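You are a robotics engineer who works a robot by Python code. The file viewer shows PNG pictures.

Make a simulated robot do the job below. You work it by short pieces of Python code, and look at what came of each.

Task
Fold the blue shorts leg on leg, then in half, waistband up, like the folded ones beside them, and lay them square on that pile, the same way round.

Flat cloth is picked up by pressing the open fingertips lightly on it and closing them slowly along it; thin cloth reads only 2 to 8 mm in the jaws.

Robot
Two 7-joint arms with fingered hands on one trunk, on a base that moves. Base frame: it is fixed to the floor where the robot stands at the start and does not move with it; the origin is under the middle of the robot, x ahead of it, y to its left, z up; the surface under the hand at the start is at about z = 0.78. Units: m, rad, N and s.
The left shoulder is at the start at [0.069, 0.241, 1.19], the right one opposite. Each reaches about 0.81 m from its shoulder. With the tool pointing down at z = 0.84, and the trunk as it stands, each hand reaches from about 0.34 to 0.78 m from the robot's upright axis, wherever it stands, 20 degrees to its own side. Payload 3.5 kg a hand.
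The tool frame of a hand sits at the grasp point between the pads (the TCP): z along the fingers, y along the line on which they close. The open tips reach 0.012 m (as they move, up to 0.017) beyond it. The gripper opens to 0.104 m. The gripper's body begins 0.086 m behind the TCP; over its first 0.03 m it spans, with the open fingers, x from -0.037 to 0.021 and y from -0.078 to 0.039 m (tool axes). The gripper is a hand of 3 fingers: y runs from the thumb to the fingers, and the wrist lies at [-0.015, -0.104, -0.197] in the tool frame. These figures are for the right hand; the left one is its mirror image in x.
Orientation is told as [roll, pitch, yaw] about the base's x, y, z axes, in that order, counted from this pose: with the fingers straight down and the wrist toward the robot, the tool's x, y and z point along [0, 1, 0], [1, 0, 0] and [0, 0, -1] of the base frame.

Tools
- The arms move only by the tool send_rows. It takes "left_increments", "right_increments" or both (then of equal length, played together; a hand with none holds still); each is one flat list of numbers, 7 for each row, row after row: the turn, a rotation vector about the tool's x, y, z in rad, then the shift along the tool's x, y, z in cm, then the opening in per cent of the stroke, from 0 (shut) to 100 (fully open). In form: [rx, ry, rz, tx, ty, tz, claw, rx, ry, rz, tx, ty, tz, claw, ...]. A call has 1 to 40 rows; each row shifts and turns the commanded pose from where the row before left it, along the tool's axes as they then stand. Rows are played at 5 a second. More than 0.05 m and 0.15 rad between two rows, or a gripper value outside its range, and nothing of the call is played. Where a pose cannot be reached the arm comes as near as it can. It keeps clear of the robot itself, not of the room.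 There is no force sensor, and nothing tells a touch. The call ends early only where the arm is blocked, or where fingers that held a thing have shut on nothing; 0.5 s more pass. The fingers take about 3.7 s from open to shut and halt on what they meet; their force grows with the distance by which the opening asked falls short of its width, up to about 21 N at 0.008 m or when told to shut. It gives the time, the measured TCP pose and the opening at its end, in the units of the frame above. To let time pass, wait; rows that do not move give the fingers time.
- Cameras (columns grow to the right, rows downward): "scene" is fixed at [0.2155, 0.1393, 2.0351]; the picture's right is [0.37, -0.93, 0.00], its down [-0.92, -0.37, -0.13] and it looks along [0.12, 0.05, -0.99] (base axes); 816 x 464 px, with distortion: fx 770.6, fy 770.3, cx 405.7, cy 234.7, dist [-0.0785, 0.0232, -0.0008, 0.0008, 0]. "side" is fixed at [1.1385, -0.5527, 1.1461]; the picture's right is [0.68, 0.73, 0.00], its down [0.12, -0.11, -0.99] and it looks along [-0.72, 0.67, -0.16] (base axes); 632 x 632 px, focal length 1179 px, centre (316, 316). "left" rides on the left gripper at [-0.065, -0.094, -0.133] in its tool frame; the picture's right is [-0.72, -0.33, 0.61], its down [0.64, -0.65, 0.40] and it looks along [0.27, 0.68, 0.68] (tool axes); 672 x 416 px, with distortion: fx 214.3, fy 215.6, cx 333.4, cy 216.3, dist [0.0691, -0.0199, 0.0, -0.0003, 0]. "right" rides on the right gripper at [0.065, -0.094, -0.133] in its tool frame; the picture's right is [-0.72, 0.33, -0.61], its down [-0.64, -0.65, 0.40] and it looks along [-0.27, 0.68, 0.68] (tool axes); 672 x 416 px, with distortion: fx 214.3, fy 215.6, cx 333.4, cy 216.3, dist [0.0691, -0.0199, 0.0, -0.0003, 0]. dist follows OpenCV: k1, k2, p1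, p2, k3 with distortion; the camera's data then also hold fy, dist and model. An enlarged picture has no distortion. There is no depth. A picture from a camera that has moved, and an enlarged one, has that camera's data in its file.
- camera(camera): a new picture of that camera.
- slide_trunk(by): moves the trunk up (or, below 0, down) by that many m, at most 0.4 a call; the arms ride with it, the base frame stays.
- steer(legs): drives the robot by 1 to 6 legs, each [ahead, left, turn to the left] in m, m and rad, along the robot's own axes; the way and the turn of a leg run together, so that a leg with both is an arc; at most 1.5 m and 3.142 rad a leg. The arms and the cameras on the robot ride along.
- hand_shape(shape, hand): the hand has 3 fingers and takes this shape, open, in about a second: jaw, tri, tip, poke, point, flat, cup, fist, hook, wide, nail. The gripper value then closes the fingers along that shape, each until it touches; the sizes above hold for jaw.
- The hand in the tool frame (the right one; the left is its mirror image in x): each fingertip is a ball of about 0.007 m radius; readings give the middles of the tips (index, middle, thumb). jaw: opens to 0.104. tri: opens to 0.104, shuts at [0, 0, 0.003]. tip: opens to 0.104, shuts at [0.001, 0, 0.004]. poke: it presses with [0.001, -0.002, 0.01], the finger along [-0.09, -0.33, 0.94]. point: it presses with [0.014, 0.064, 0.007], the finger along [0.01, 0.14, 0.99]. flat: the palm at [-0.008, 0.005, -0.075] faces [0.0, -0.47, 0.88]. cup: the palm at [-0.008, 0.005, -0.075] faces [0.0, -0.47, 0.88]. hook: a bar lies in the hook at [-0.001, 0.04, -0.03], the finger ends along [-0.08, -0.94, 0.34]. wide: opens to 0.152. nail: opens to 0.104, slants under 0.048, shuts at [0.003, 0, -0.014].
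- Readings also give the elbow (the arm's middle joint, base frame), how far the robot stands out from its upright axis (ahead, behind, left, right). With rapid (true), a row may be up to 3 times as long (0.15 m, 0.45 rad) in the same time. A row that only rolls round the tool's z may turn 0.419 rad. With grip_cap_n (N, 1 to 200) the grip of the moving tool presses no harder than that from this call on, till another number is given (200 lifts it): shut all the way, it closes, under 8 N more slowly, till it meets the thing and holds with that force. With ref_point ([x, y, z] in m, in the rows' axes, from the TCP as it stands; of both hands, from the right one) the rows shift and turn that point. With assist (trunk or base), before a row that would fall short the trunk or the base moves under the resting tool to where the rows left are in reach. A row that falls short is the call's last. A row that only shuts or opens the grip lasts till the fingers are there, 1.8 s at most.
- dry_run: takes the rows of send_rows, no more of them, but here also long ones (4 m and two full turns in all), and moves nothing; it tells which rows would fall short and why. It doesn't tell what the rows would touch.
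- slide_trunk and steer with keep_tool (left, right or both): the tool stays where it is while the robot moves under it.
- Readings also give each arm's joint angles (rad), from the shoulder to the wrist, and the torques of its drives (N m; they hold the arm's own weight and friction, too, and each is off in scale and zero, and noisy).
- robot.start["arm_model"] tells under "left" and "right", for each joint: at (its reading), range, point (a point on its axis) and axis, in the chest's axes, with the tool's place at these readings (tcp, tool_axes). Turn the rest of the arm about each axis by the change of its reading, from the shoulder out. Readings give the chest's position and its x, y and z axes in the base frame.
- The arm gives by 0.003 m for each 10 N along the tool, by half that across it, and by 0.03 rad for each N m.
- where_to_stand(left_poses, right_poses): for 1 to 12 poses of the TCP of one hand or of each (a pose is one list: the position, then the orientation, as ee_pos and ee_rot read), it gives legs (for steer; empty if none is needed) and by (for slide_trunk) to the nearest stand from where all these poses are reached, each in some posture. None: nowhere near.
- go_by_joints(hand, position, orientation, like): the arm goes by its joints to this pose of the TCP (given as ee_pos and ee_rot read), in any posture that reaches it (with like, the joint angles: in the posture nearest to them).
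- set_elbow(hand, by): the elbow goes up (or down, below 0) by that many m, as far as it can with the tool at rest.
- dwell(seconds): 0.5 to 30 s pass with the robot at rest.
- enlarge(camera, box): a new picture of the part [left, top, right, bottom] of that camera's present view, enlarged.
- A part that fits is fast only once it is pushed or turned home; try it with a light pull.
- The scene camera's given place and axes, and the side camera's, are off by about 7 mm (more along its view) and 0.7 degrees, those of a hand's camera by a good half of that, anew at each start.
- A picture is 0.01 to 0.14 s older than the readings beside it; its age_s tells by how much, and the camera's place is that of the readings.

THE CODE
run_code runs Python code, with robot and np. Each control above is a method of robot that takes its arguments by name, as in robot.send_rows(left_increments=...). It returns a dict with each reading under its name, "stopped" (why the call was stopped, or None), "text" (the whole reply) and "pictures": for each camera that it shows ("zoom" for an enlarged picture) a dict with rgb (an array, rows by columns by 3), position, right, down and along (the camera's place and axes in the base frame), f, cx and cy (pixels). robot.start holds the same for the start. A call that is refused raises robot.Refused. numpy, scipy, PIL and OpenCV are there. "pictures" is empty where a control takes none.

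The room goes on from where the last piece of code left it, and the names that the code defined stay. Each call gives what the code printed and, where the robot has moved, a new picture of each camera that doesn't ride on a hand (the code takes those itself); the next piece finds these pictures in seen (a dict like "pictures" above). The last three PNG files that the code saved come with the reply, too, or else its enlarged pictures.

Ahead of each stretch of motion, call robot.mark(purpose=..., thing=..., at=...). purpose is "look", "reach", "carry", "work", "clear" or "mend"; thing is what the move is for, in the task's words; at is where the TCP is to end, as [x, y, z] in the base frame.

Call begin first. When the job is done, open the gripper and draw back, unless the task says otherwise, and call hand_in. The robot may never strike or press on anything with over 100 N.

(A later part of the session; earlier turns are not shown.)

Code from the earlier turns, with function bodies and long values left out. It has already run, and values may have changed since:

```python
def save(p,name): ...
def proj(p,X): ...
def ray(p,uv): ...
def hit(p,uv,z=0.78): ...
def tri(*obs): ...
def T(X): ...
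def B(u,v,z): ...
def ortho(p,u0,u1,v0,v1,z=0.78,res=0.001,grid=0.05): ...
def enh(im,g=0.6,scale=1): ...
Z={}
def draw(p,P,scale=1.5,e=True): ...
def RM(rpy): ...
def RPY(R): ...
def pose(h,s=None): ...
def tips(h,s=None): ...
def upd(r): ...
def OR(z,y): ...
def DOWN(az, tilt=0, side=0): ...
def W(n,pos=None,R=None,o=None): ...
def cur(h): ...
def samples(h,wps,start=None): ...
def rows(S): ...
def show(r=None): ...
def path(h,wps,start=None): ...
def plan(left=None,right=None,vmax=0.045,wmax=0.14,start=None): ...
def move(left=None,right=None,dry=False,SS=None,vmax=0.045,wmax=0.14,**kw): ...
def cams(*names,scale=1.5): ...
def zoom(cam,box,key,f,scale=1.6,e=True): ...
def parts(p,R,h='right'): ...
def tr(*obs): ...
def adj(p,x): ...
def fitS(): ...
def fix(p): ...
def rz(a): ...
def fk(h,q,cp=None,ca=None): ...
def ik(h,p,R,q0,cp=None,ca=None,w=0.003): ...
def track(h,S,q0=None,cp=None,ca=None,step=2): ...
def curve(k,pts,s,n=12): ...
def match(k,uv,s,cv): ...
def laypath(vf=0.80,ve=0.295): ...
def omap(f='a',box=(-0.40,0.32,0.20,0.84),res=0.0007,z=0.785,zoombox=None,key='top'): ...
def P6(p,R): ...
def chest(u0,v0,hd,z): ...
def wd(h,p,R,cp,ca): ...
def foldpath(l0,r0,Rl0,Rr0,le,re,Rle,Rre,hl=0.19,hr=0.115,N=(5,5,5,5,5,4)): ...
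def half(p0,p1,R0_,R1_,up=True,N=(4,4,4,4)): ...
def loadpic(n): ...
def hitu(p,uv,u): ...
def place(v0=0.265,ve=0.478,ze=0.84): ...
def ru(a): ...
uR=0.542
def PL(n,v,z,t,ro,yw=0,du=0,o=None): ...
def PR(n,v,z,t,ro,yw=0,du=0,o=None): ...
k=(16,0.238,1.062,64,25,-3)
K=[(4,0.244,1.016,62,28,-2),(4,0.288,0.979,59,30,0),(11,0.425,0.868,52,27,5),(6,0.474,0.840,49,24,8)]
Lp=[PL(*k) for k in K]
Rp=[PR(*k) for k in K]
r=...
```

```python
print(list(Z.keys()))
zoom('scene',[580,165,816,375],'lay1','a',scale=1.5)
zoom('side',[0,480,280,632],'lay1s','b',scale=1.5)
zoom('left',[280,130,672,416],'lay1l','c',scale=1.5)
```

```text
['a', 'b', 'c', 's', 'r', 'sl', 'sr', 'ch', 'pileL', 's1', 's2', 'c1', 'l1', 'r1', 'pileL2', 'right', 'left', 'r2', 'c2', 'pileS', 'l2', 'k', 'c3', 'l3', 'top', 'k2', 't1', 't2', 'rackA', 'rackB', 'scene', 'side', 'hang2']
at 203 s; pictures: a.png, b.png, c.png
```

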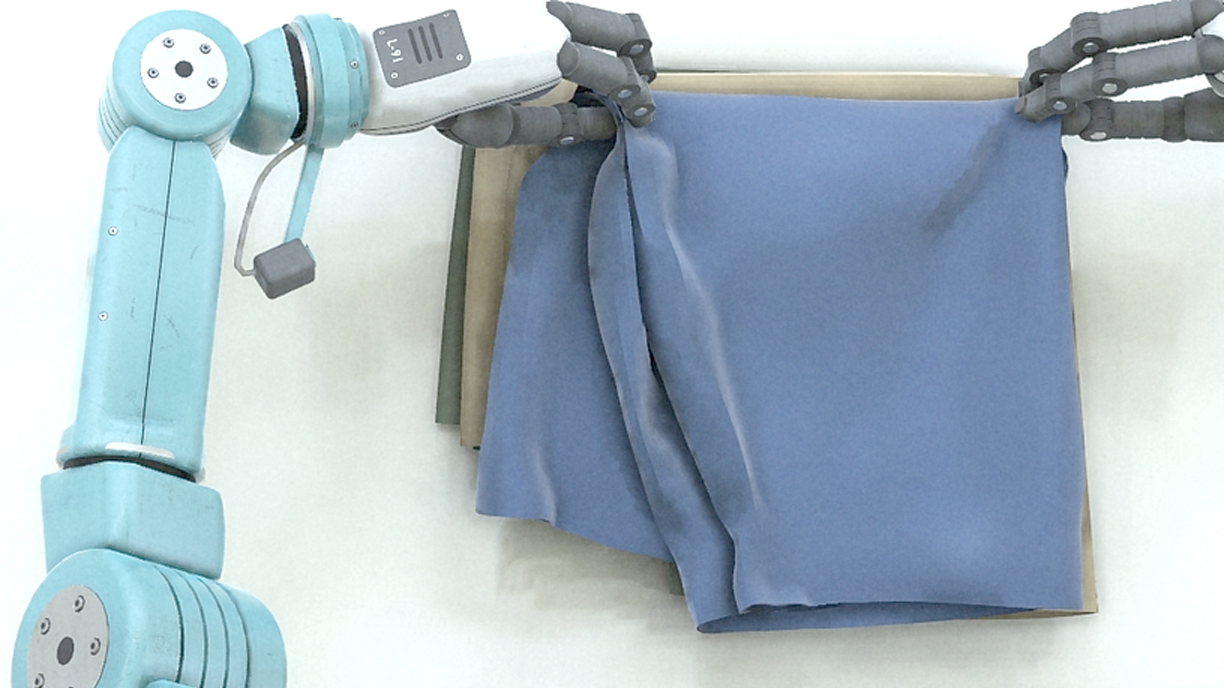

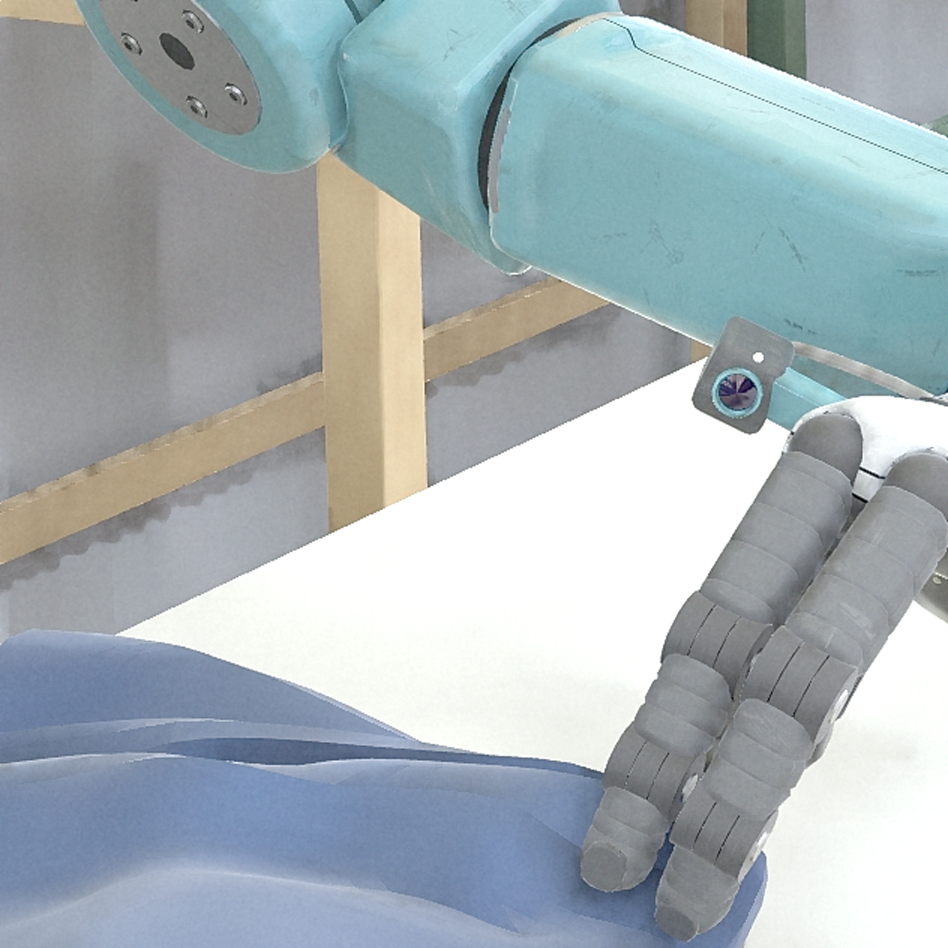

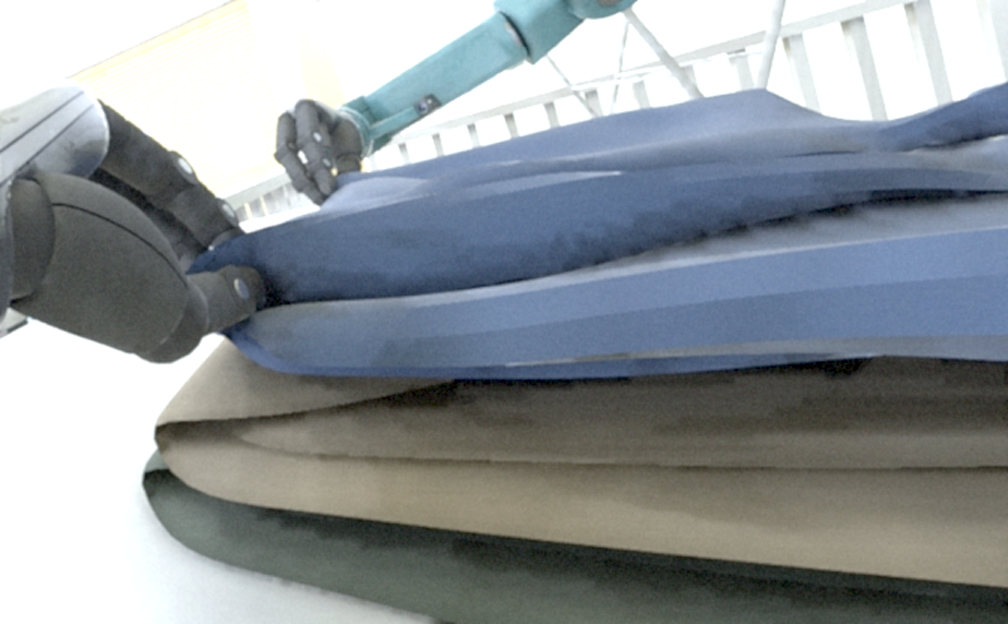

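```python
for k,f in (('t1','a'),('t2','b'),('k2','c')):
    p=Z[k]; print(k,p['rgb'].shape,p['position'].round(3),round(p['f']))
    if abs(p['position'][2]-2.0351)<1e-3:
        q=fix(p); q['rgb']=enh(q['rgb'],0.75); save(ortho(q,-0.35,0.35,0.2,0.8,z=0.79,res=0.0007),f+'.png')
    else: save(enh(p['rgb'],scale=1.4),f+'.png')
```

```text
t1 (459, 816, 3) [0.216 0.139 2.035] 9829
t2 (632, 632, 3) [ 1.138 -0.553  1.146] 6776
k2 (459, 816, 3) [0.216 0.139 2.035] 2056
at 203 s; pictures: a.png, b.png, c.png
```

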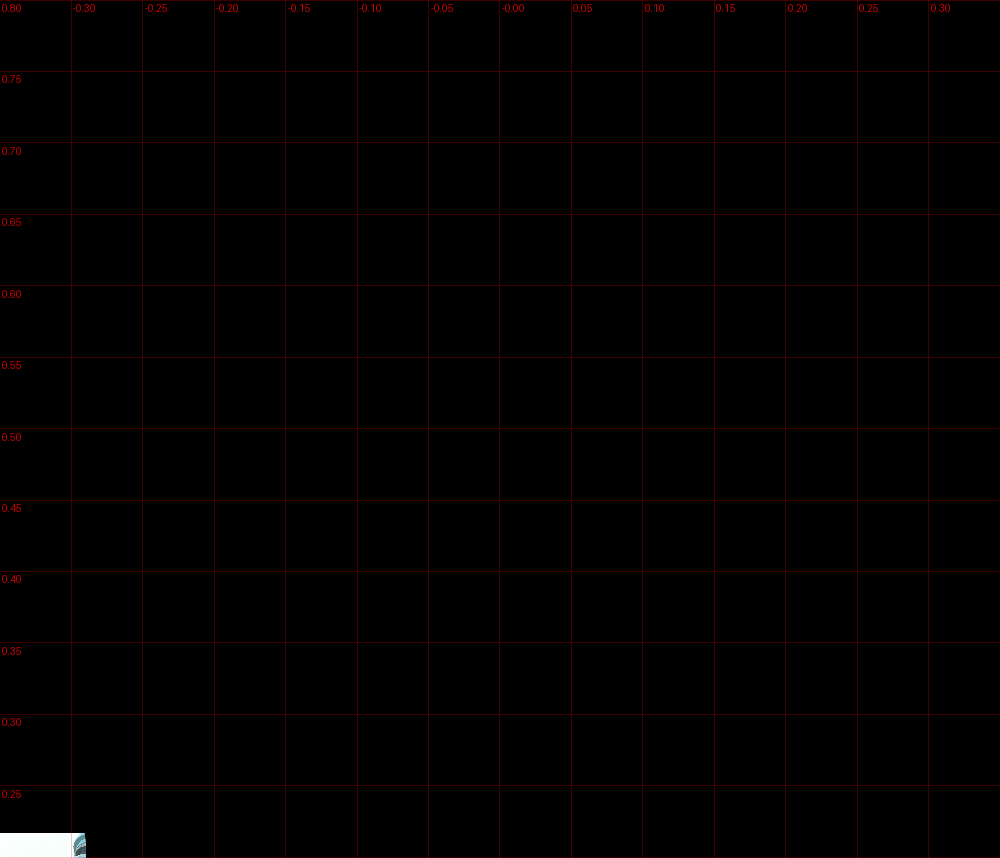

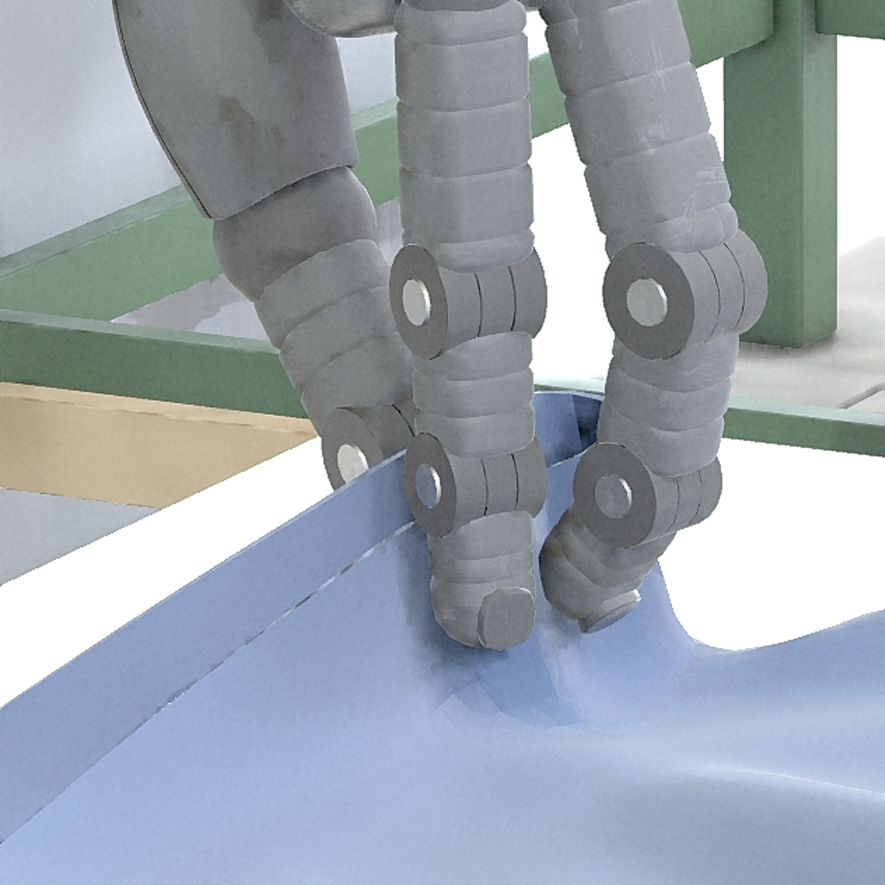

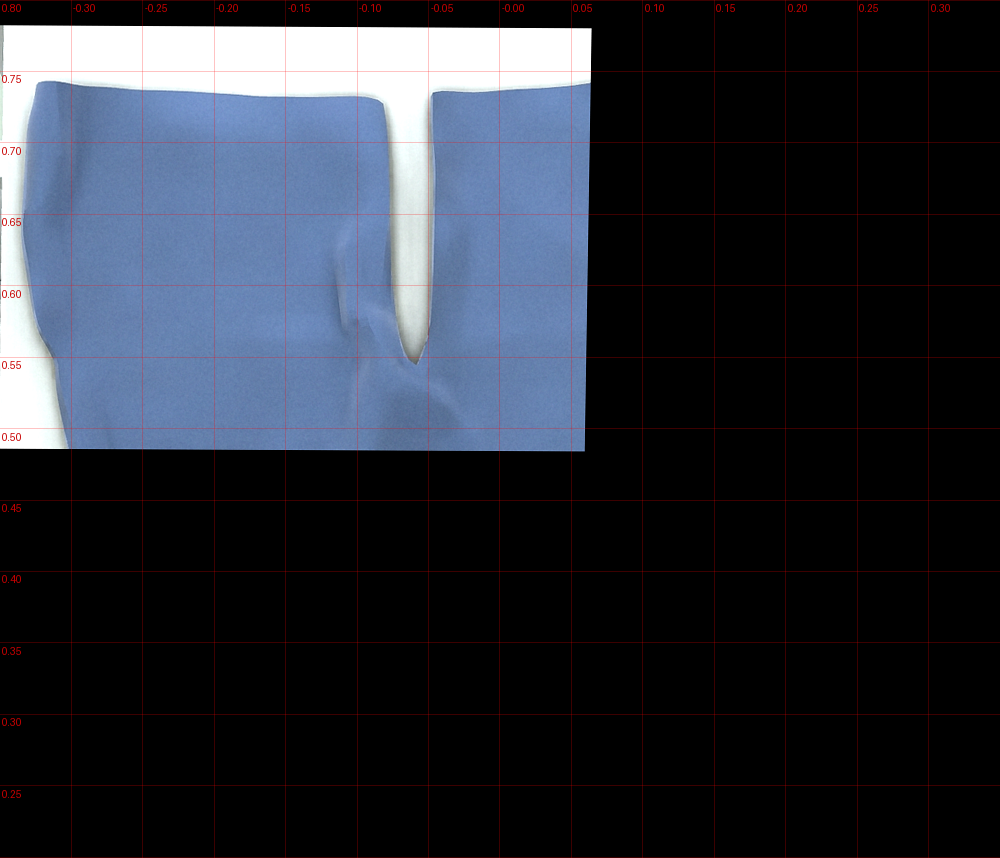

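```python
Lp=[W(4,(0.329,0.486,0.835),rz(10)@ru(22)@DOWN(0,49,0))];Rp=[W(4,(0.548,0.487,0.835),rz(-10)@ru(22)@DOWN(180,49,0))]
r=move(Lp,Rp,dry=True)
if 'every row is in reach' in r['text']:
    r=move(Lp,Rp)
    omap('a',box=(0.14,0.66,0.15,0.58),z=0.815,res=0.0005)
    for n,f in (('left','b'),('right','c')):
        r=robot.camera(camera=n); Z[n]=r['pictures'][n]; save(enh(Z[n]['rgb'],g=0.8,scale=1.5),f+'.png')
```

```text
rows 4
every row is in reach
left T [0.3282 0.4856 0.8353] y [0.6  0.39 0.7 ] z [ 0.78 -0.11 -0.61] open 0.0089 elb [0.08 0.21 0.96] q [ 0.67  0.35 -0.45  0.95  2.08 -1.27 -1.37]
right T [0.5486 0.4867 0.8345] y [-0.6   0.39  0.7 ] z [-0.78 -0.11 -0.61] open 0.0025 elb [0.77 0.22 0.98] q [ 0.75  0.44 -0.58  0.84 -0.88  1.33  1.67]
t 203.8 stopped None chest [0.1724, -0.3754, 1.1951]
at 204 s; pictures: scene, side, a.png, b.png, c.png
```

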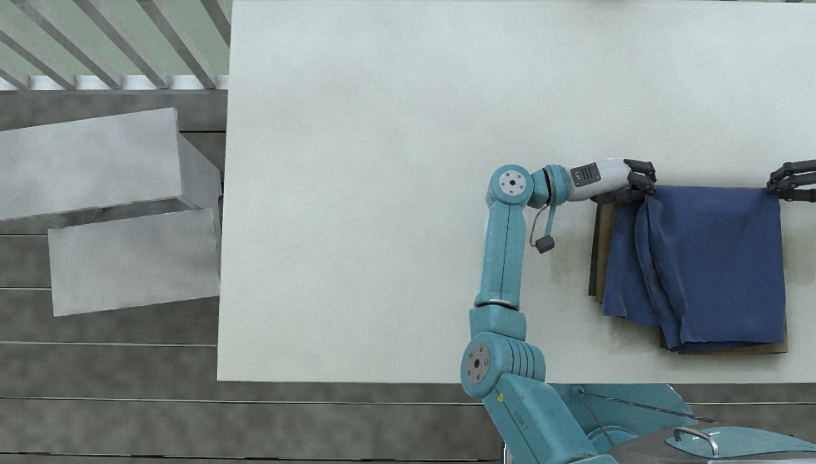

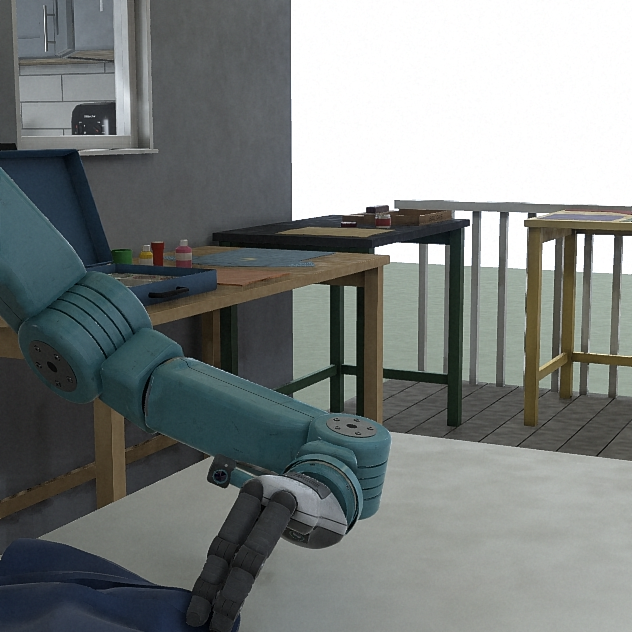

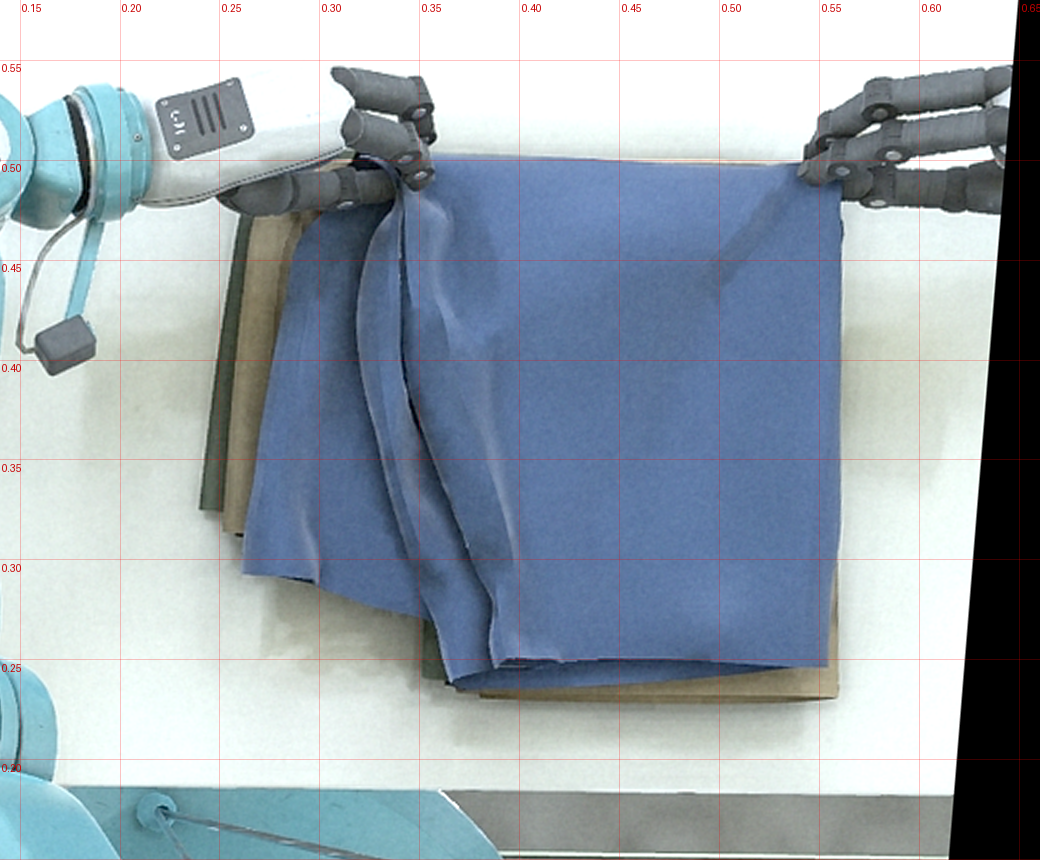

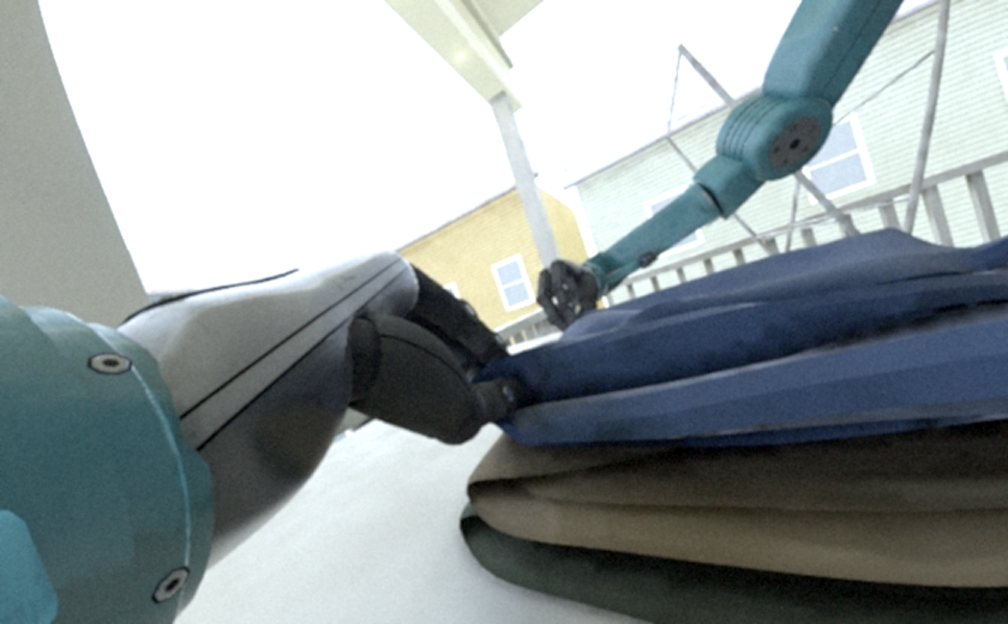

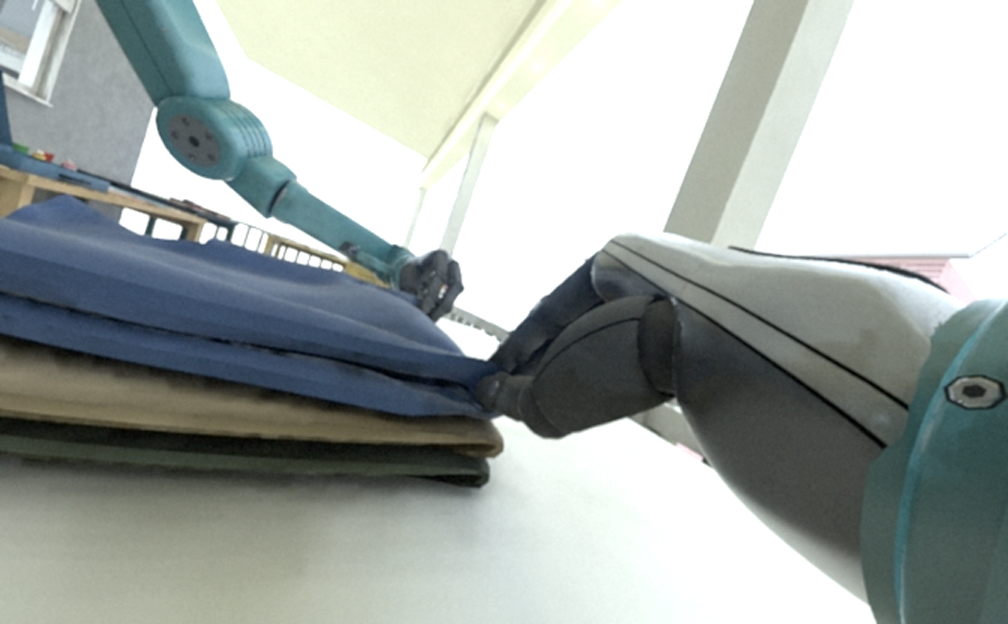

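```python
r=robot.camera(camera='side'); Z['side']=r['pictures']['side']
for u in (0.34,0.36,0.38,0.40):
    print(u,'side',hitu(fix(Z['side']),(28,539),u).round(3),'left',hitu(Z['left'],(890/1.5,230/1.5),u).round(3),'right',hitu(Z['right'],(68/1.5,196/1.5),u).round(3))
tr(('left',(890,230),1.5),('right',(68,196),1.5),('side',(28,539),1))
# right edge layers
for px in [(0,222),(0,292),(0,338),(0,395),(0,420),(0,455),(250,340),(250,388),(250,432),(250,450),(250,472)]:
    print(px,hitu(Z['right'],np.array(px)/1.5,0.553).round(3))
for px in [(1005,245),(1005,305),(1005,345),(1005,420),(750,385),(750,440),(1005,510),(1005,585)]:
    print(px,hitu(Z['left'],np.array(px)/1.5,0.27).round(3),hitu(Z['left'],np.array(px)/1.5,0.31).round(3))
zoom('left',[400,100,672,330],'lay2l','a',scale=1.6)
zoom('right',[0,100,340,330],'lay2r','b',scale=1.6)
zoom('side',[0,500,200,632],'lay2s','c',scale=1.4)
```

```text
0.34 side [0.34  0.354 0.875] left [0.34  0.332 0.858] right [0.34  0.225 0.847]
0.36 side [0.36  0.371 0.884] left [0.36  0.324 0.855] right [0.36  0.235 0.848]
0.38 side [0.38  0.388 0.893] left [0.38  0.315 0.853] right [0.38  0.245 0.85 ]
0.4 side [0.4   0.405 0.902] left [0.4   0.306 0.851] right [0.4   0.255 0.851]
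T [0.358 0.303 0.857] [0.0197 0.062  0.0523]
(0, 222) [0.553 0.32  0.851]
(0, 292) [0.553 0.324 0.832]
(0, 338) [0.553 0.326 0.819]
(0, 395) [0.553 0.329 0.802]
(0, 420) [0.553 0.33  0.794]
(0, 455) [0.553 0.332 0.783]
(250, 340) [0.553 0.381 0.833]
(250, 388) [0.553 0.386 0.816]
(250, 432) [0.553 0.39  0.799]
(250, 450) [0.553 0.392 0.792]
(250, 472) [0.553 0.395 0.783]
(1005, 245) [0.27  0.35  0.857] [0.31  0.326 0.849]
(1005, 305) [0.27  0.352 0.847] [0.31  0.329 0.834]
(1005, 345) [0.27  0.353 0.84 ] [0.31  0.331 0.824]
(1005, 420) [0.27  0.356 0.825] [0.31  0.335 0.803]
(750, 385) [0.27  0.392 0.84 ] [0.31  0.386 0.824]
(750, 440) [0.27  0.395 0.827] [0.31  0.392 0.805]
(1005, 510) [0.27  0.359 0.807] [0.31  0.339 0.777]
(1005, 585) [0.27  0.361 0.79 ] [0.31  0.342 0.753]
at 204 s; pictures: a.png, b.png, c.png
```

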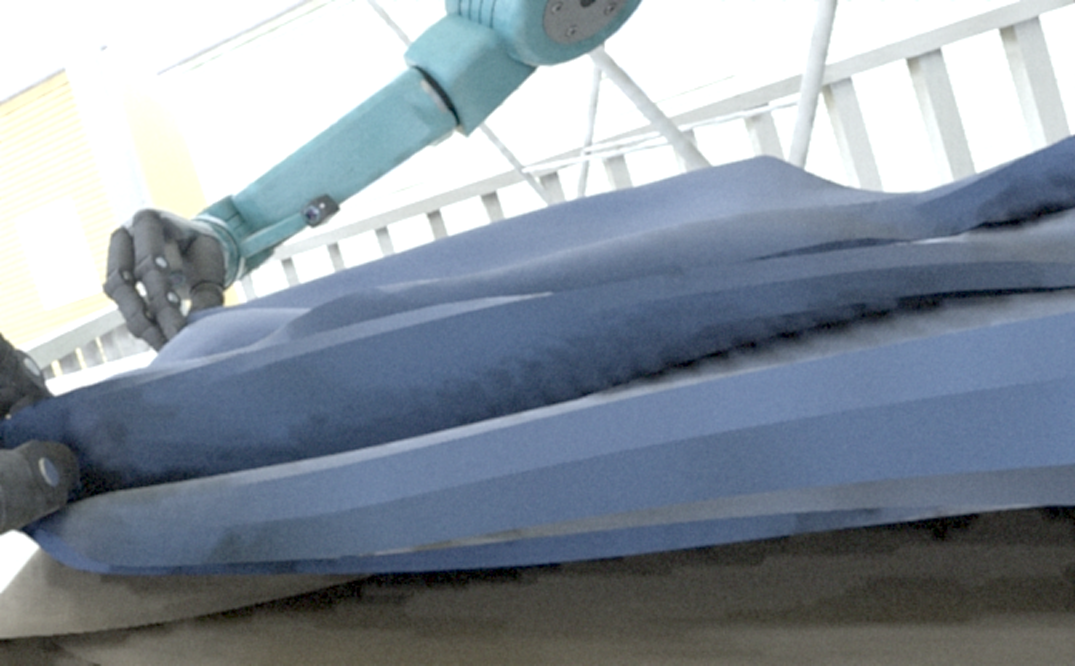

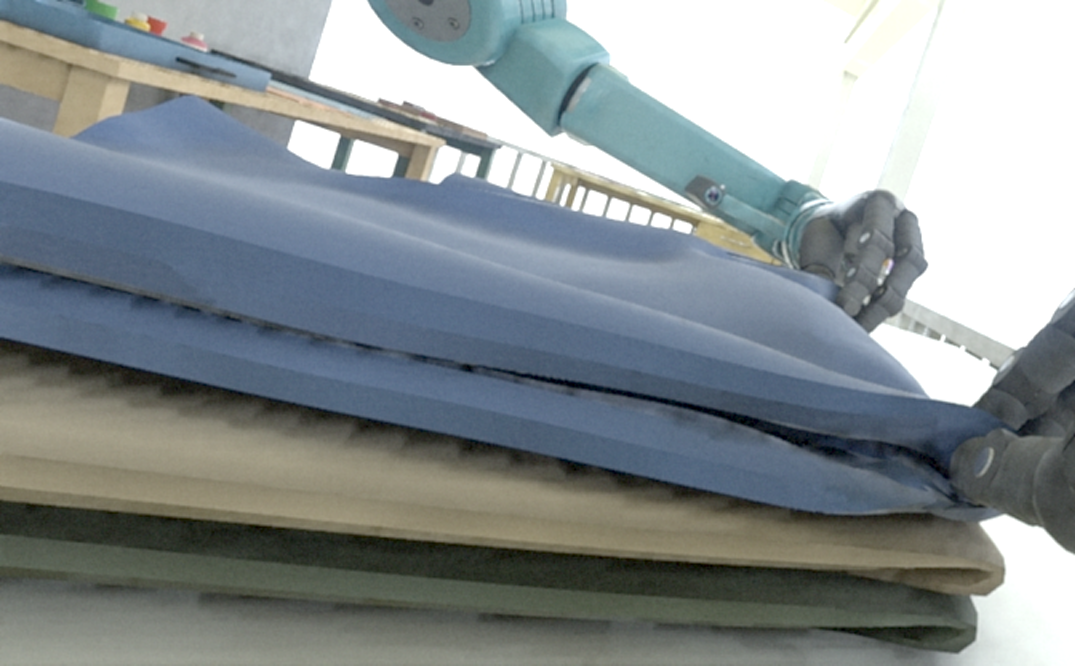

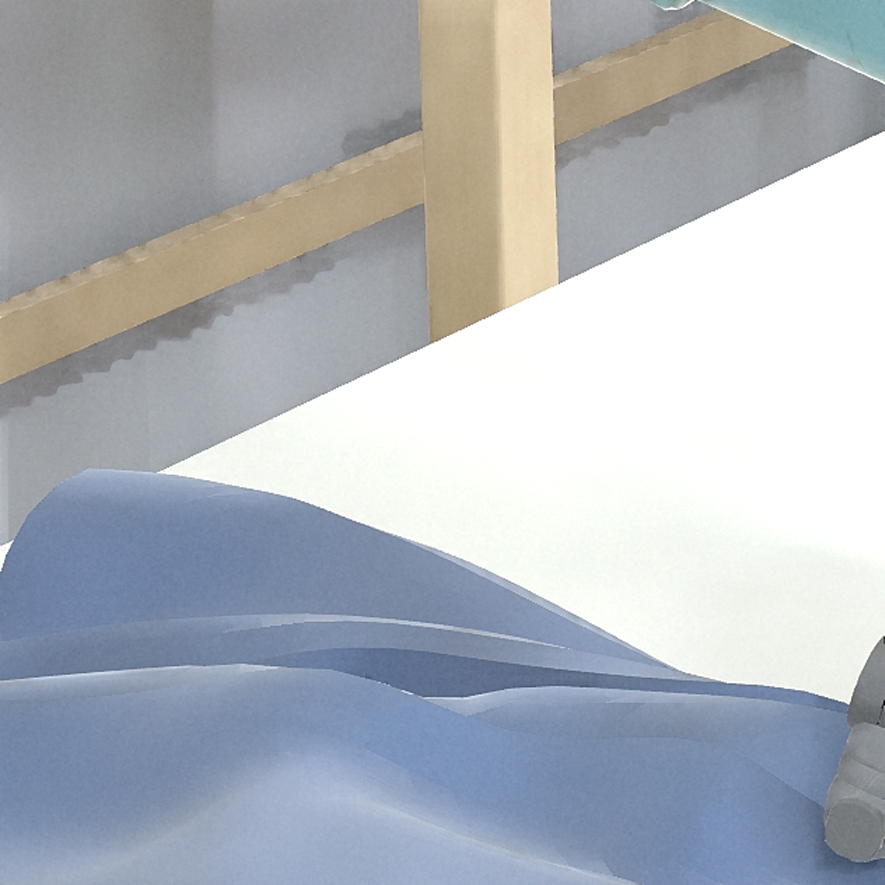

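```python
robot.mark(purpose='clear',thing='blue shorts',at=B(0.66,0.44,0.93).tolist())
RL=rz(10)@ru(22)@DOWN(0,49,0);RR_=rz(-10)@ru(22)@DOWN(180,49,0)
Lp=[W(6,(0.329,0.487,0.840),RL,24),W(2,(0.328,0.487,0.840),RL,24),W(7,(0.275,0.485,0.846),RL,26)]
Rp=[W(6,(0.548,0.488,0.840),RR_,24),W(2,(0.549,0.488,0.840),RR_,24),W(7,(0.602,0.485,0.844),RR_,26)]
r=move(Lp,Rp,dry=True)
if 'every row is in reach' in r['text']:
    r=move(Lp,Rp)
    omap('a',box=(0.14,0.66,0.15,0.58),z=0.815,res=0.0005)
    for n,f in (('left','b'),('right','c')):
        r=robot.camera(camera=n); Z[n]=r['pictures'][n]; save(enh(Z[n]['rgb'],g=0.8,scale=1.5),f+'.png')
```

```text
rows 15
every row is in reach
left T [0.2744 0.4857 0.8458] y [0.6  0.39 0.7 ] z [ 0.79 -0.1  -0.61] open 0.0271 elb [0.05 0.21 0.97] q [ 0.68  0.44 -0.43  0.94  2.14 -1.35 -1.38]
right T [0.6018 0.4859 0.8438] y [-0.6   0.39  0.7 ] z [-0.79 -0.11 -0.61] open 0.0268 elb [0.79 0.22 0.99] q [ 0.79  0.51 -0.57  0.74 -0.85  1.46  1.64]
t 207.6 stopped None chest [0.1732, -0.3752, 1.1937]
at 208 s; pictures: scene, side, a.png, b.png, c.png
```

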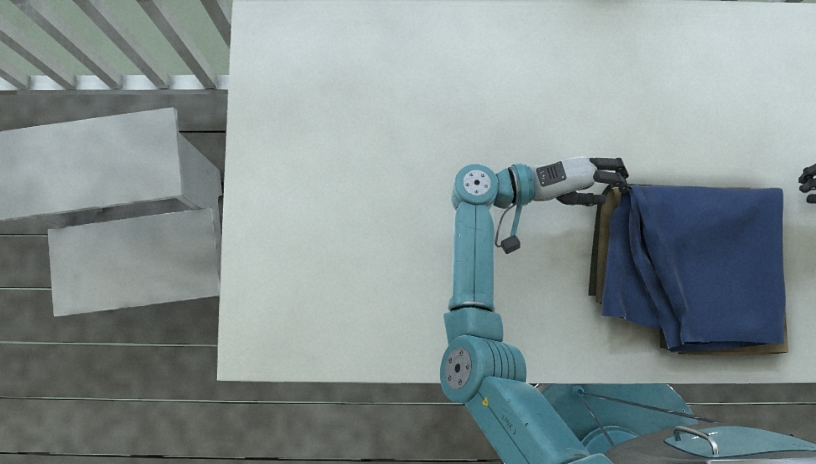

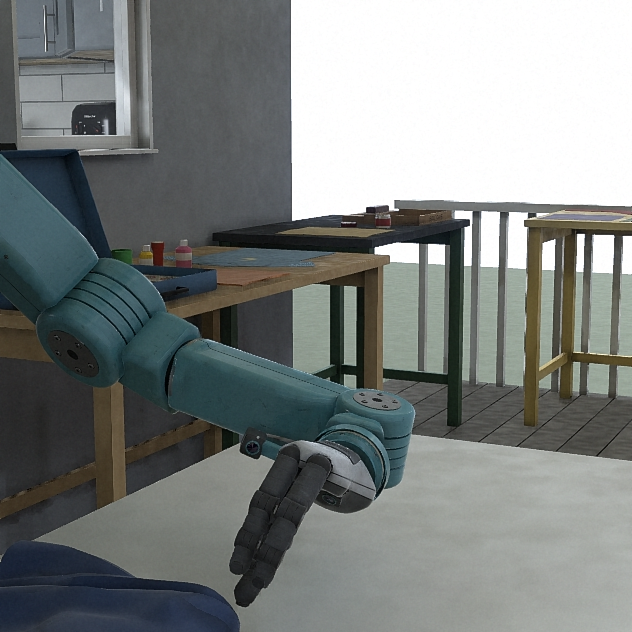

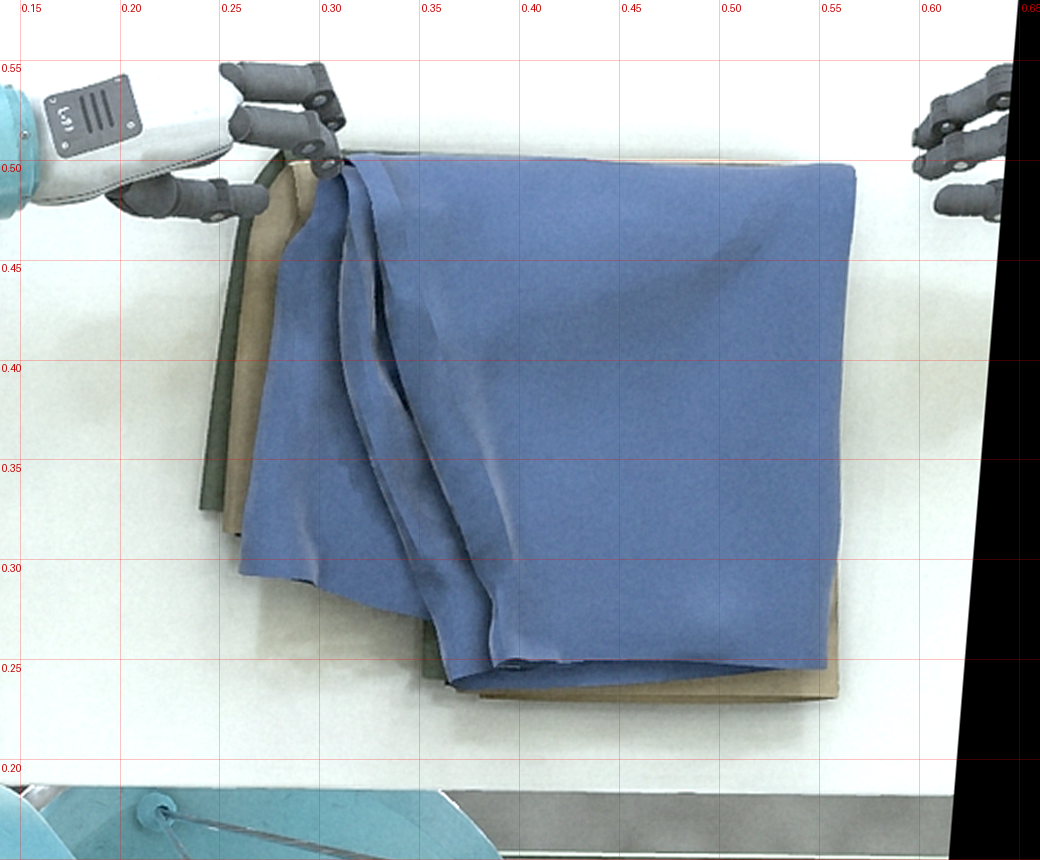

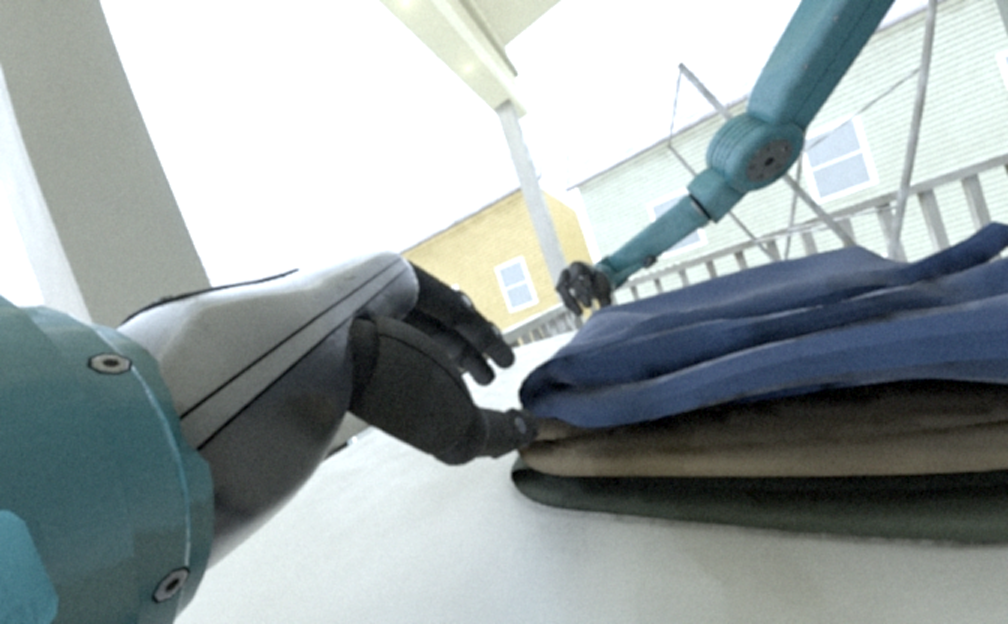

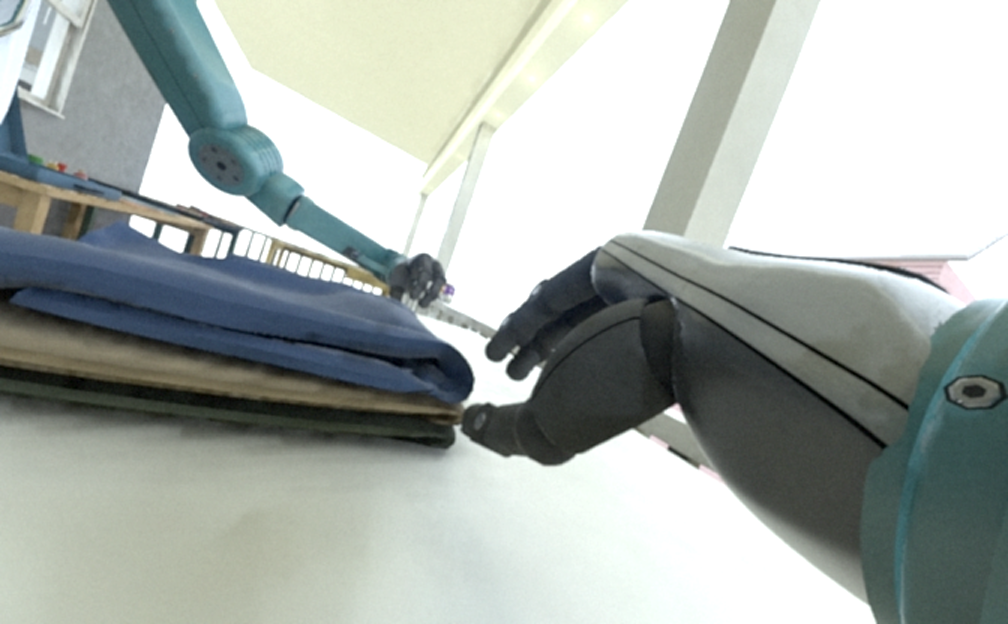

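```python
robot.mark(purpose='clear',thing='blue shorts',at=B(0.69,0.41,0.98).tolist())
Lp=[W(3,(0.25,0.478,0.875),rz(10)@ru(18)@DOWN(0,46,0),36),W(13,(0.14,0.41,0.98),DOWN(12,28,0),100)]
Rp=[W(3,(0.62,0.478,0.875),rz(-10)@ru(18)@DOWN(180,46,0),36),W(13,(0.69,0.41,0.98),DOWN(168,28,0),100)]
r=move(Lp,Rp,dry=True)
print(parts((0.69,0.41,0.98),DOWN(168,28,0),'right'))
if 'every row is in reach' in r['text']:
    r=move(Lp,Rp)
    omap('a',box=(0.18,0.64,0.17,0.56),z=0.82,res=0.00045)
    for n,f in (('left','b'),('right','c')):
        r=robot.camera(camera=n); Z[n]=r['pictures'][n]; save(enh(Z[n]['rgb'],g=0.8,scale=1.5),f+'.png')
```

```text
rows 16
every row is in reach
{'wrist': array([0.873, 0.386, 1.105]), 'cam': array([0.819, 0.316, 1.053])}
left T [0.1405 0.4104 0.9799] y [0.86 0.18 0.47] z [ 0.46  0.09 -0.88] open 0.1018 elb [-0.09  0.12  1.06] q [ 0.42  1.07 -0.17  1.76  2.13 -1.26 -1.16]
right T [0.6901 0.4097 0.9797] y [-0.86  0.18  0.47] z [-0.46  0.09 -0.88] open 0.1009 elb [0.93 0.11 1.08] q [ 0.53  1.16 -0.36  1.73 -0.89  1.19  1.91]
t 211.2 stopped None chest [0.1731, -0.3752, 1.194]
at 211 s; pictures: scene, side, a.png, b.png, c.png
```

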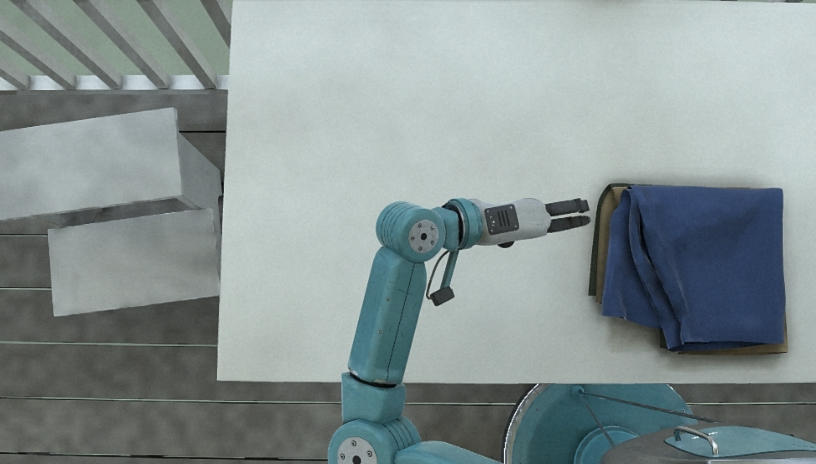

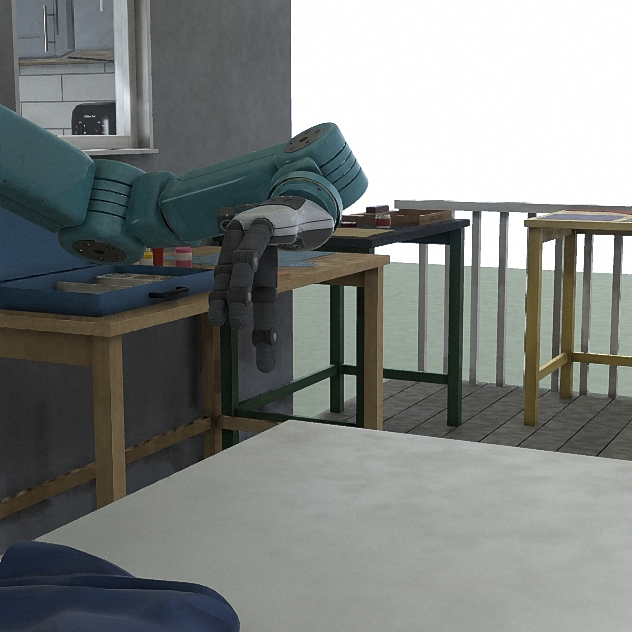

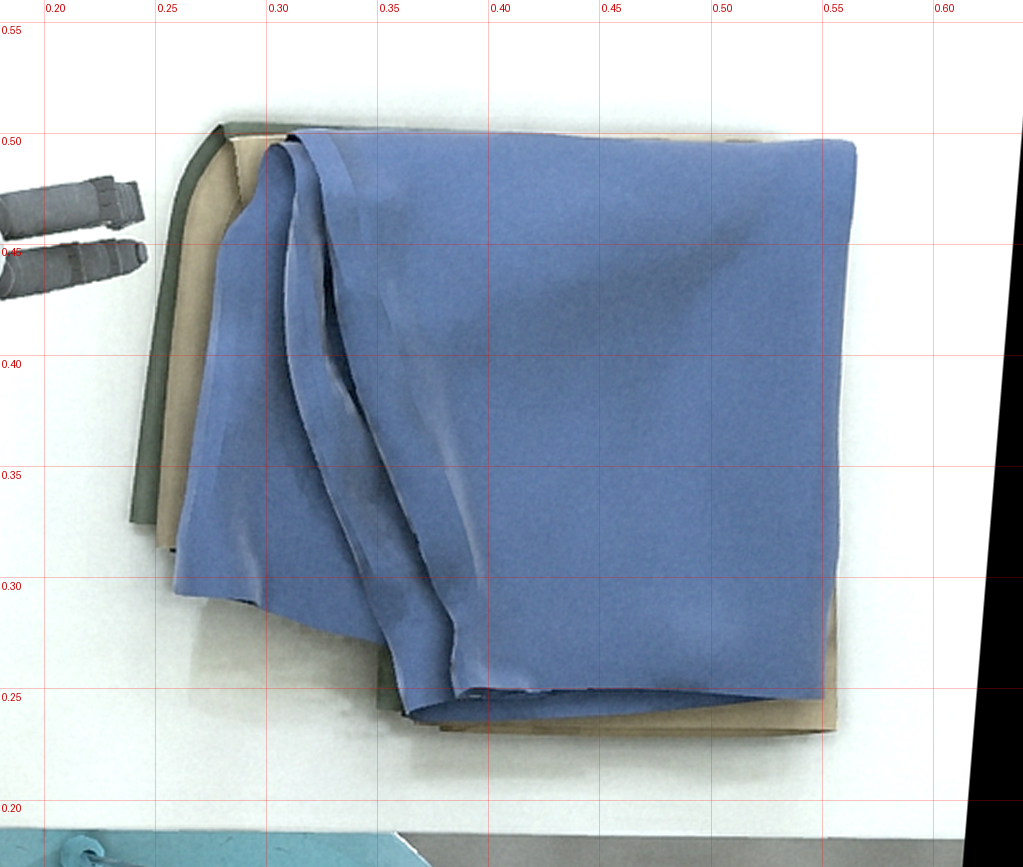

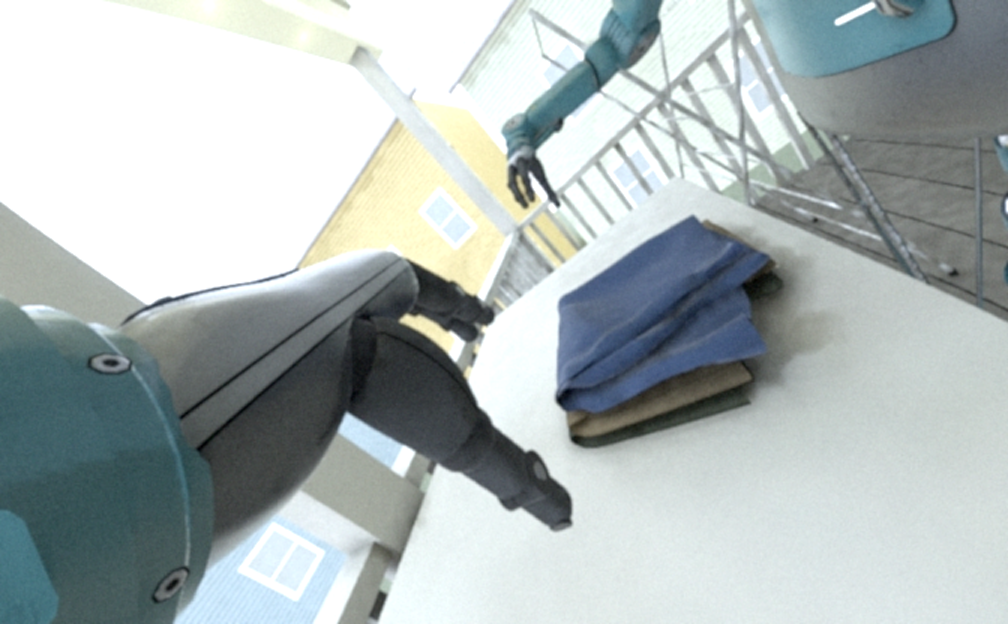

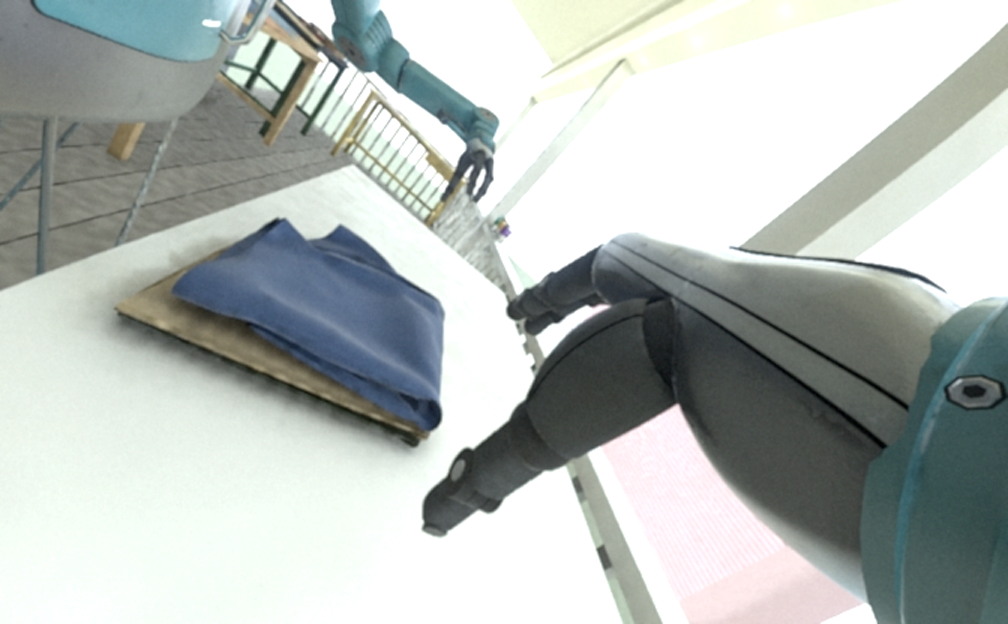

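```python
zoom('left',[355,130,535,310],'finl','a',scale=1.9)
zoom('right',[65,130,310,310],'finr','b',scale=1.9)
zoom('scene',[580,260,700,365],'fins','c',scale=1.5)
```

```text
at 211 s; pictures: a.png, b.png, c.png
```

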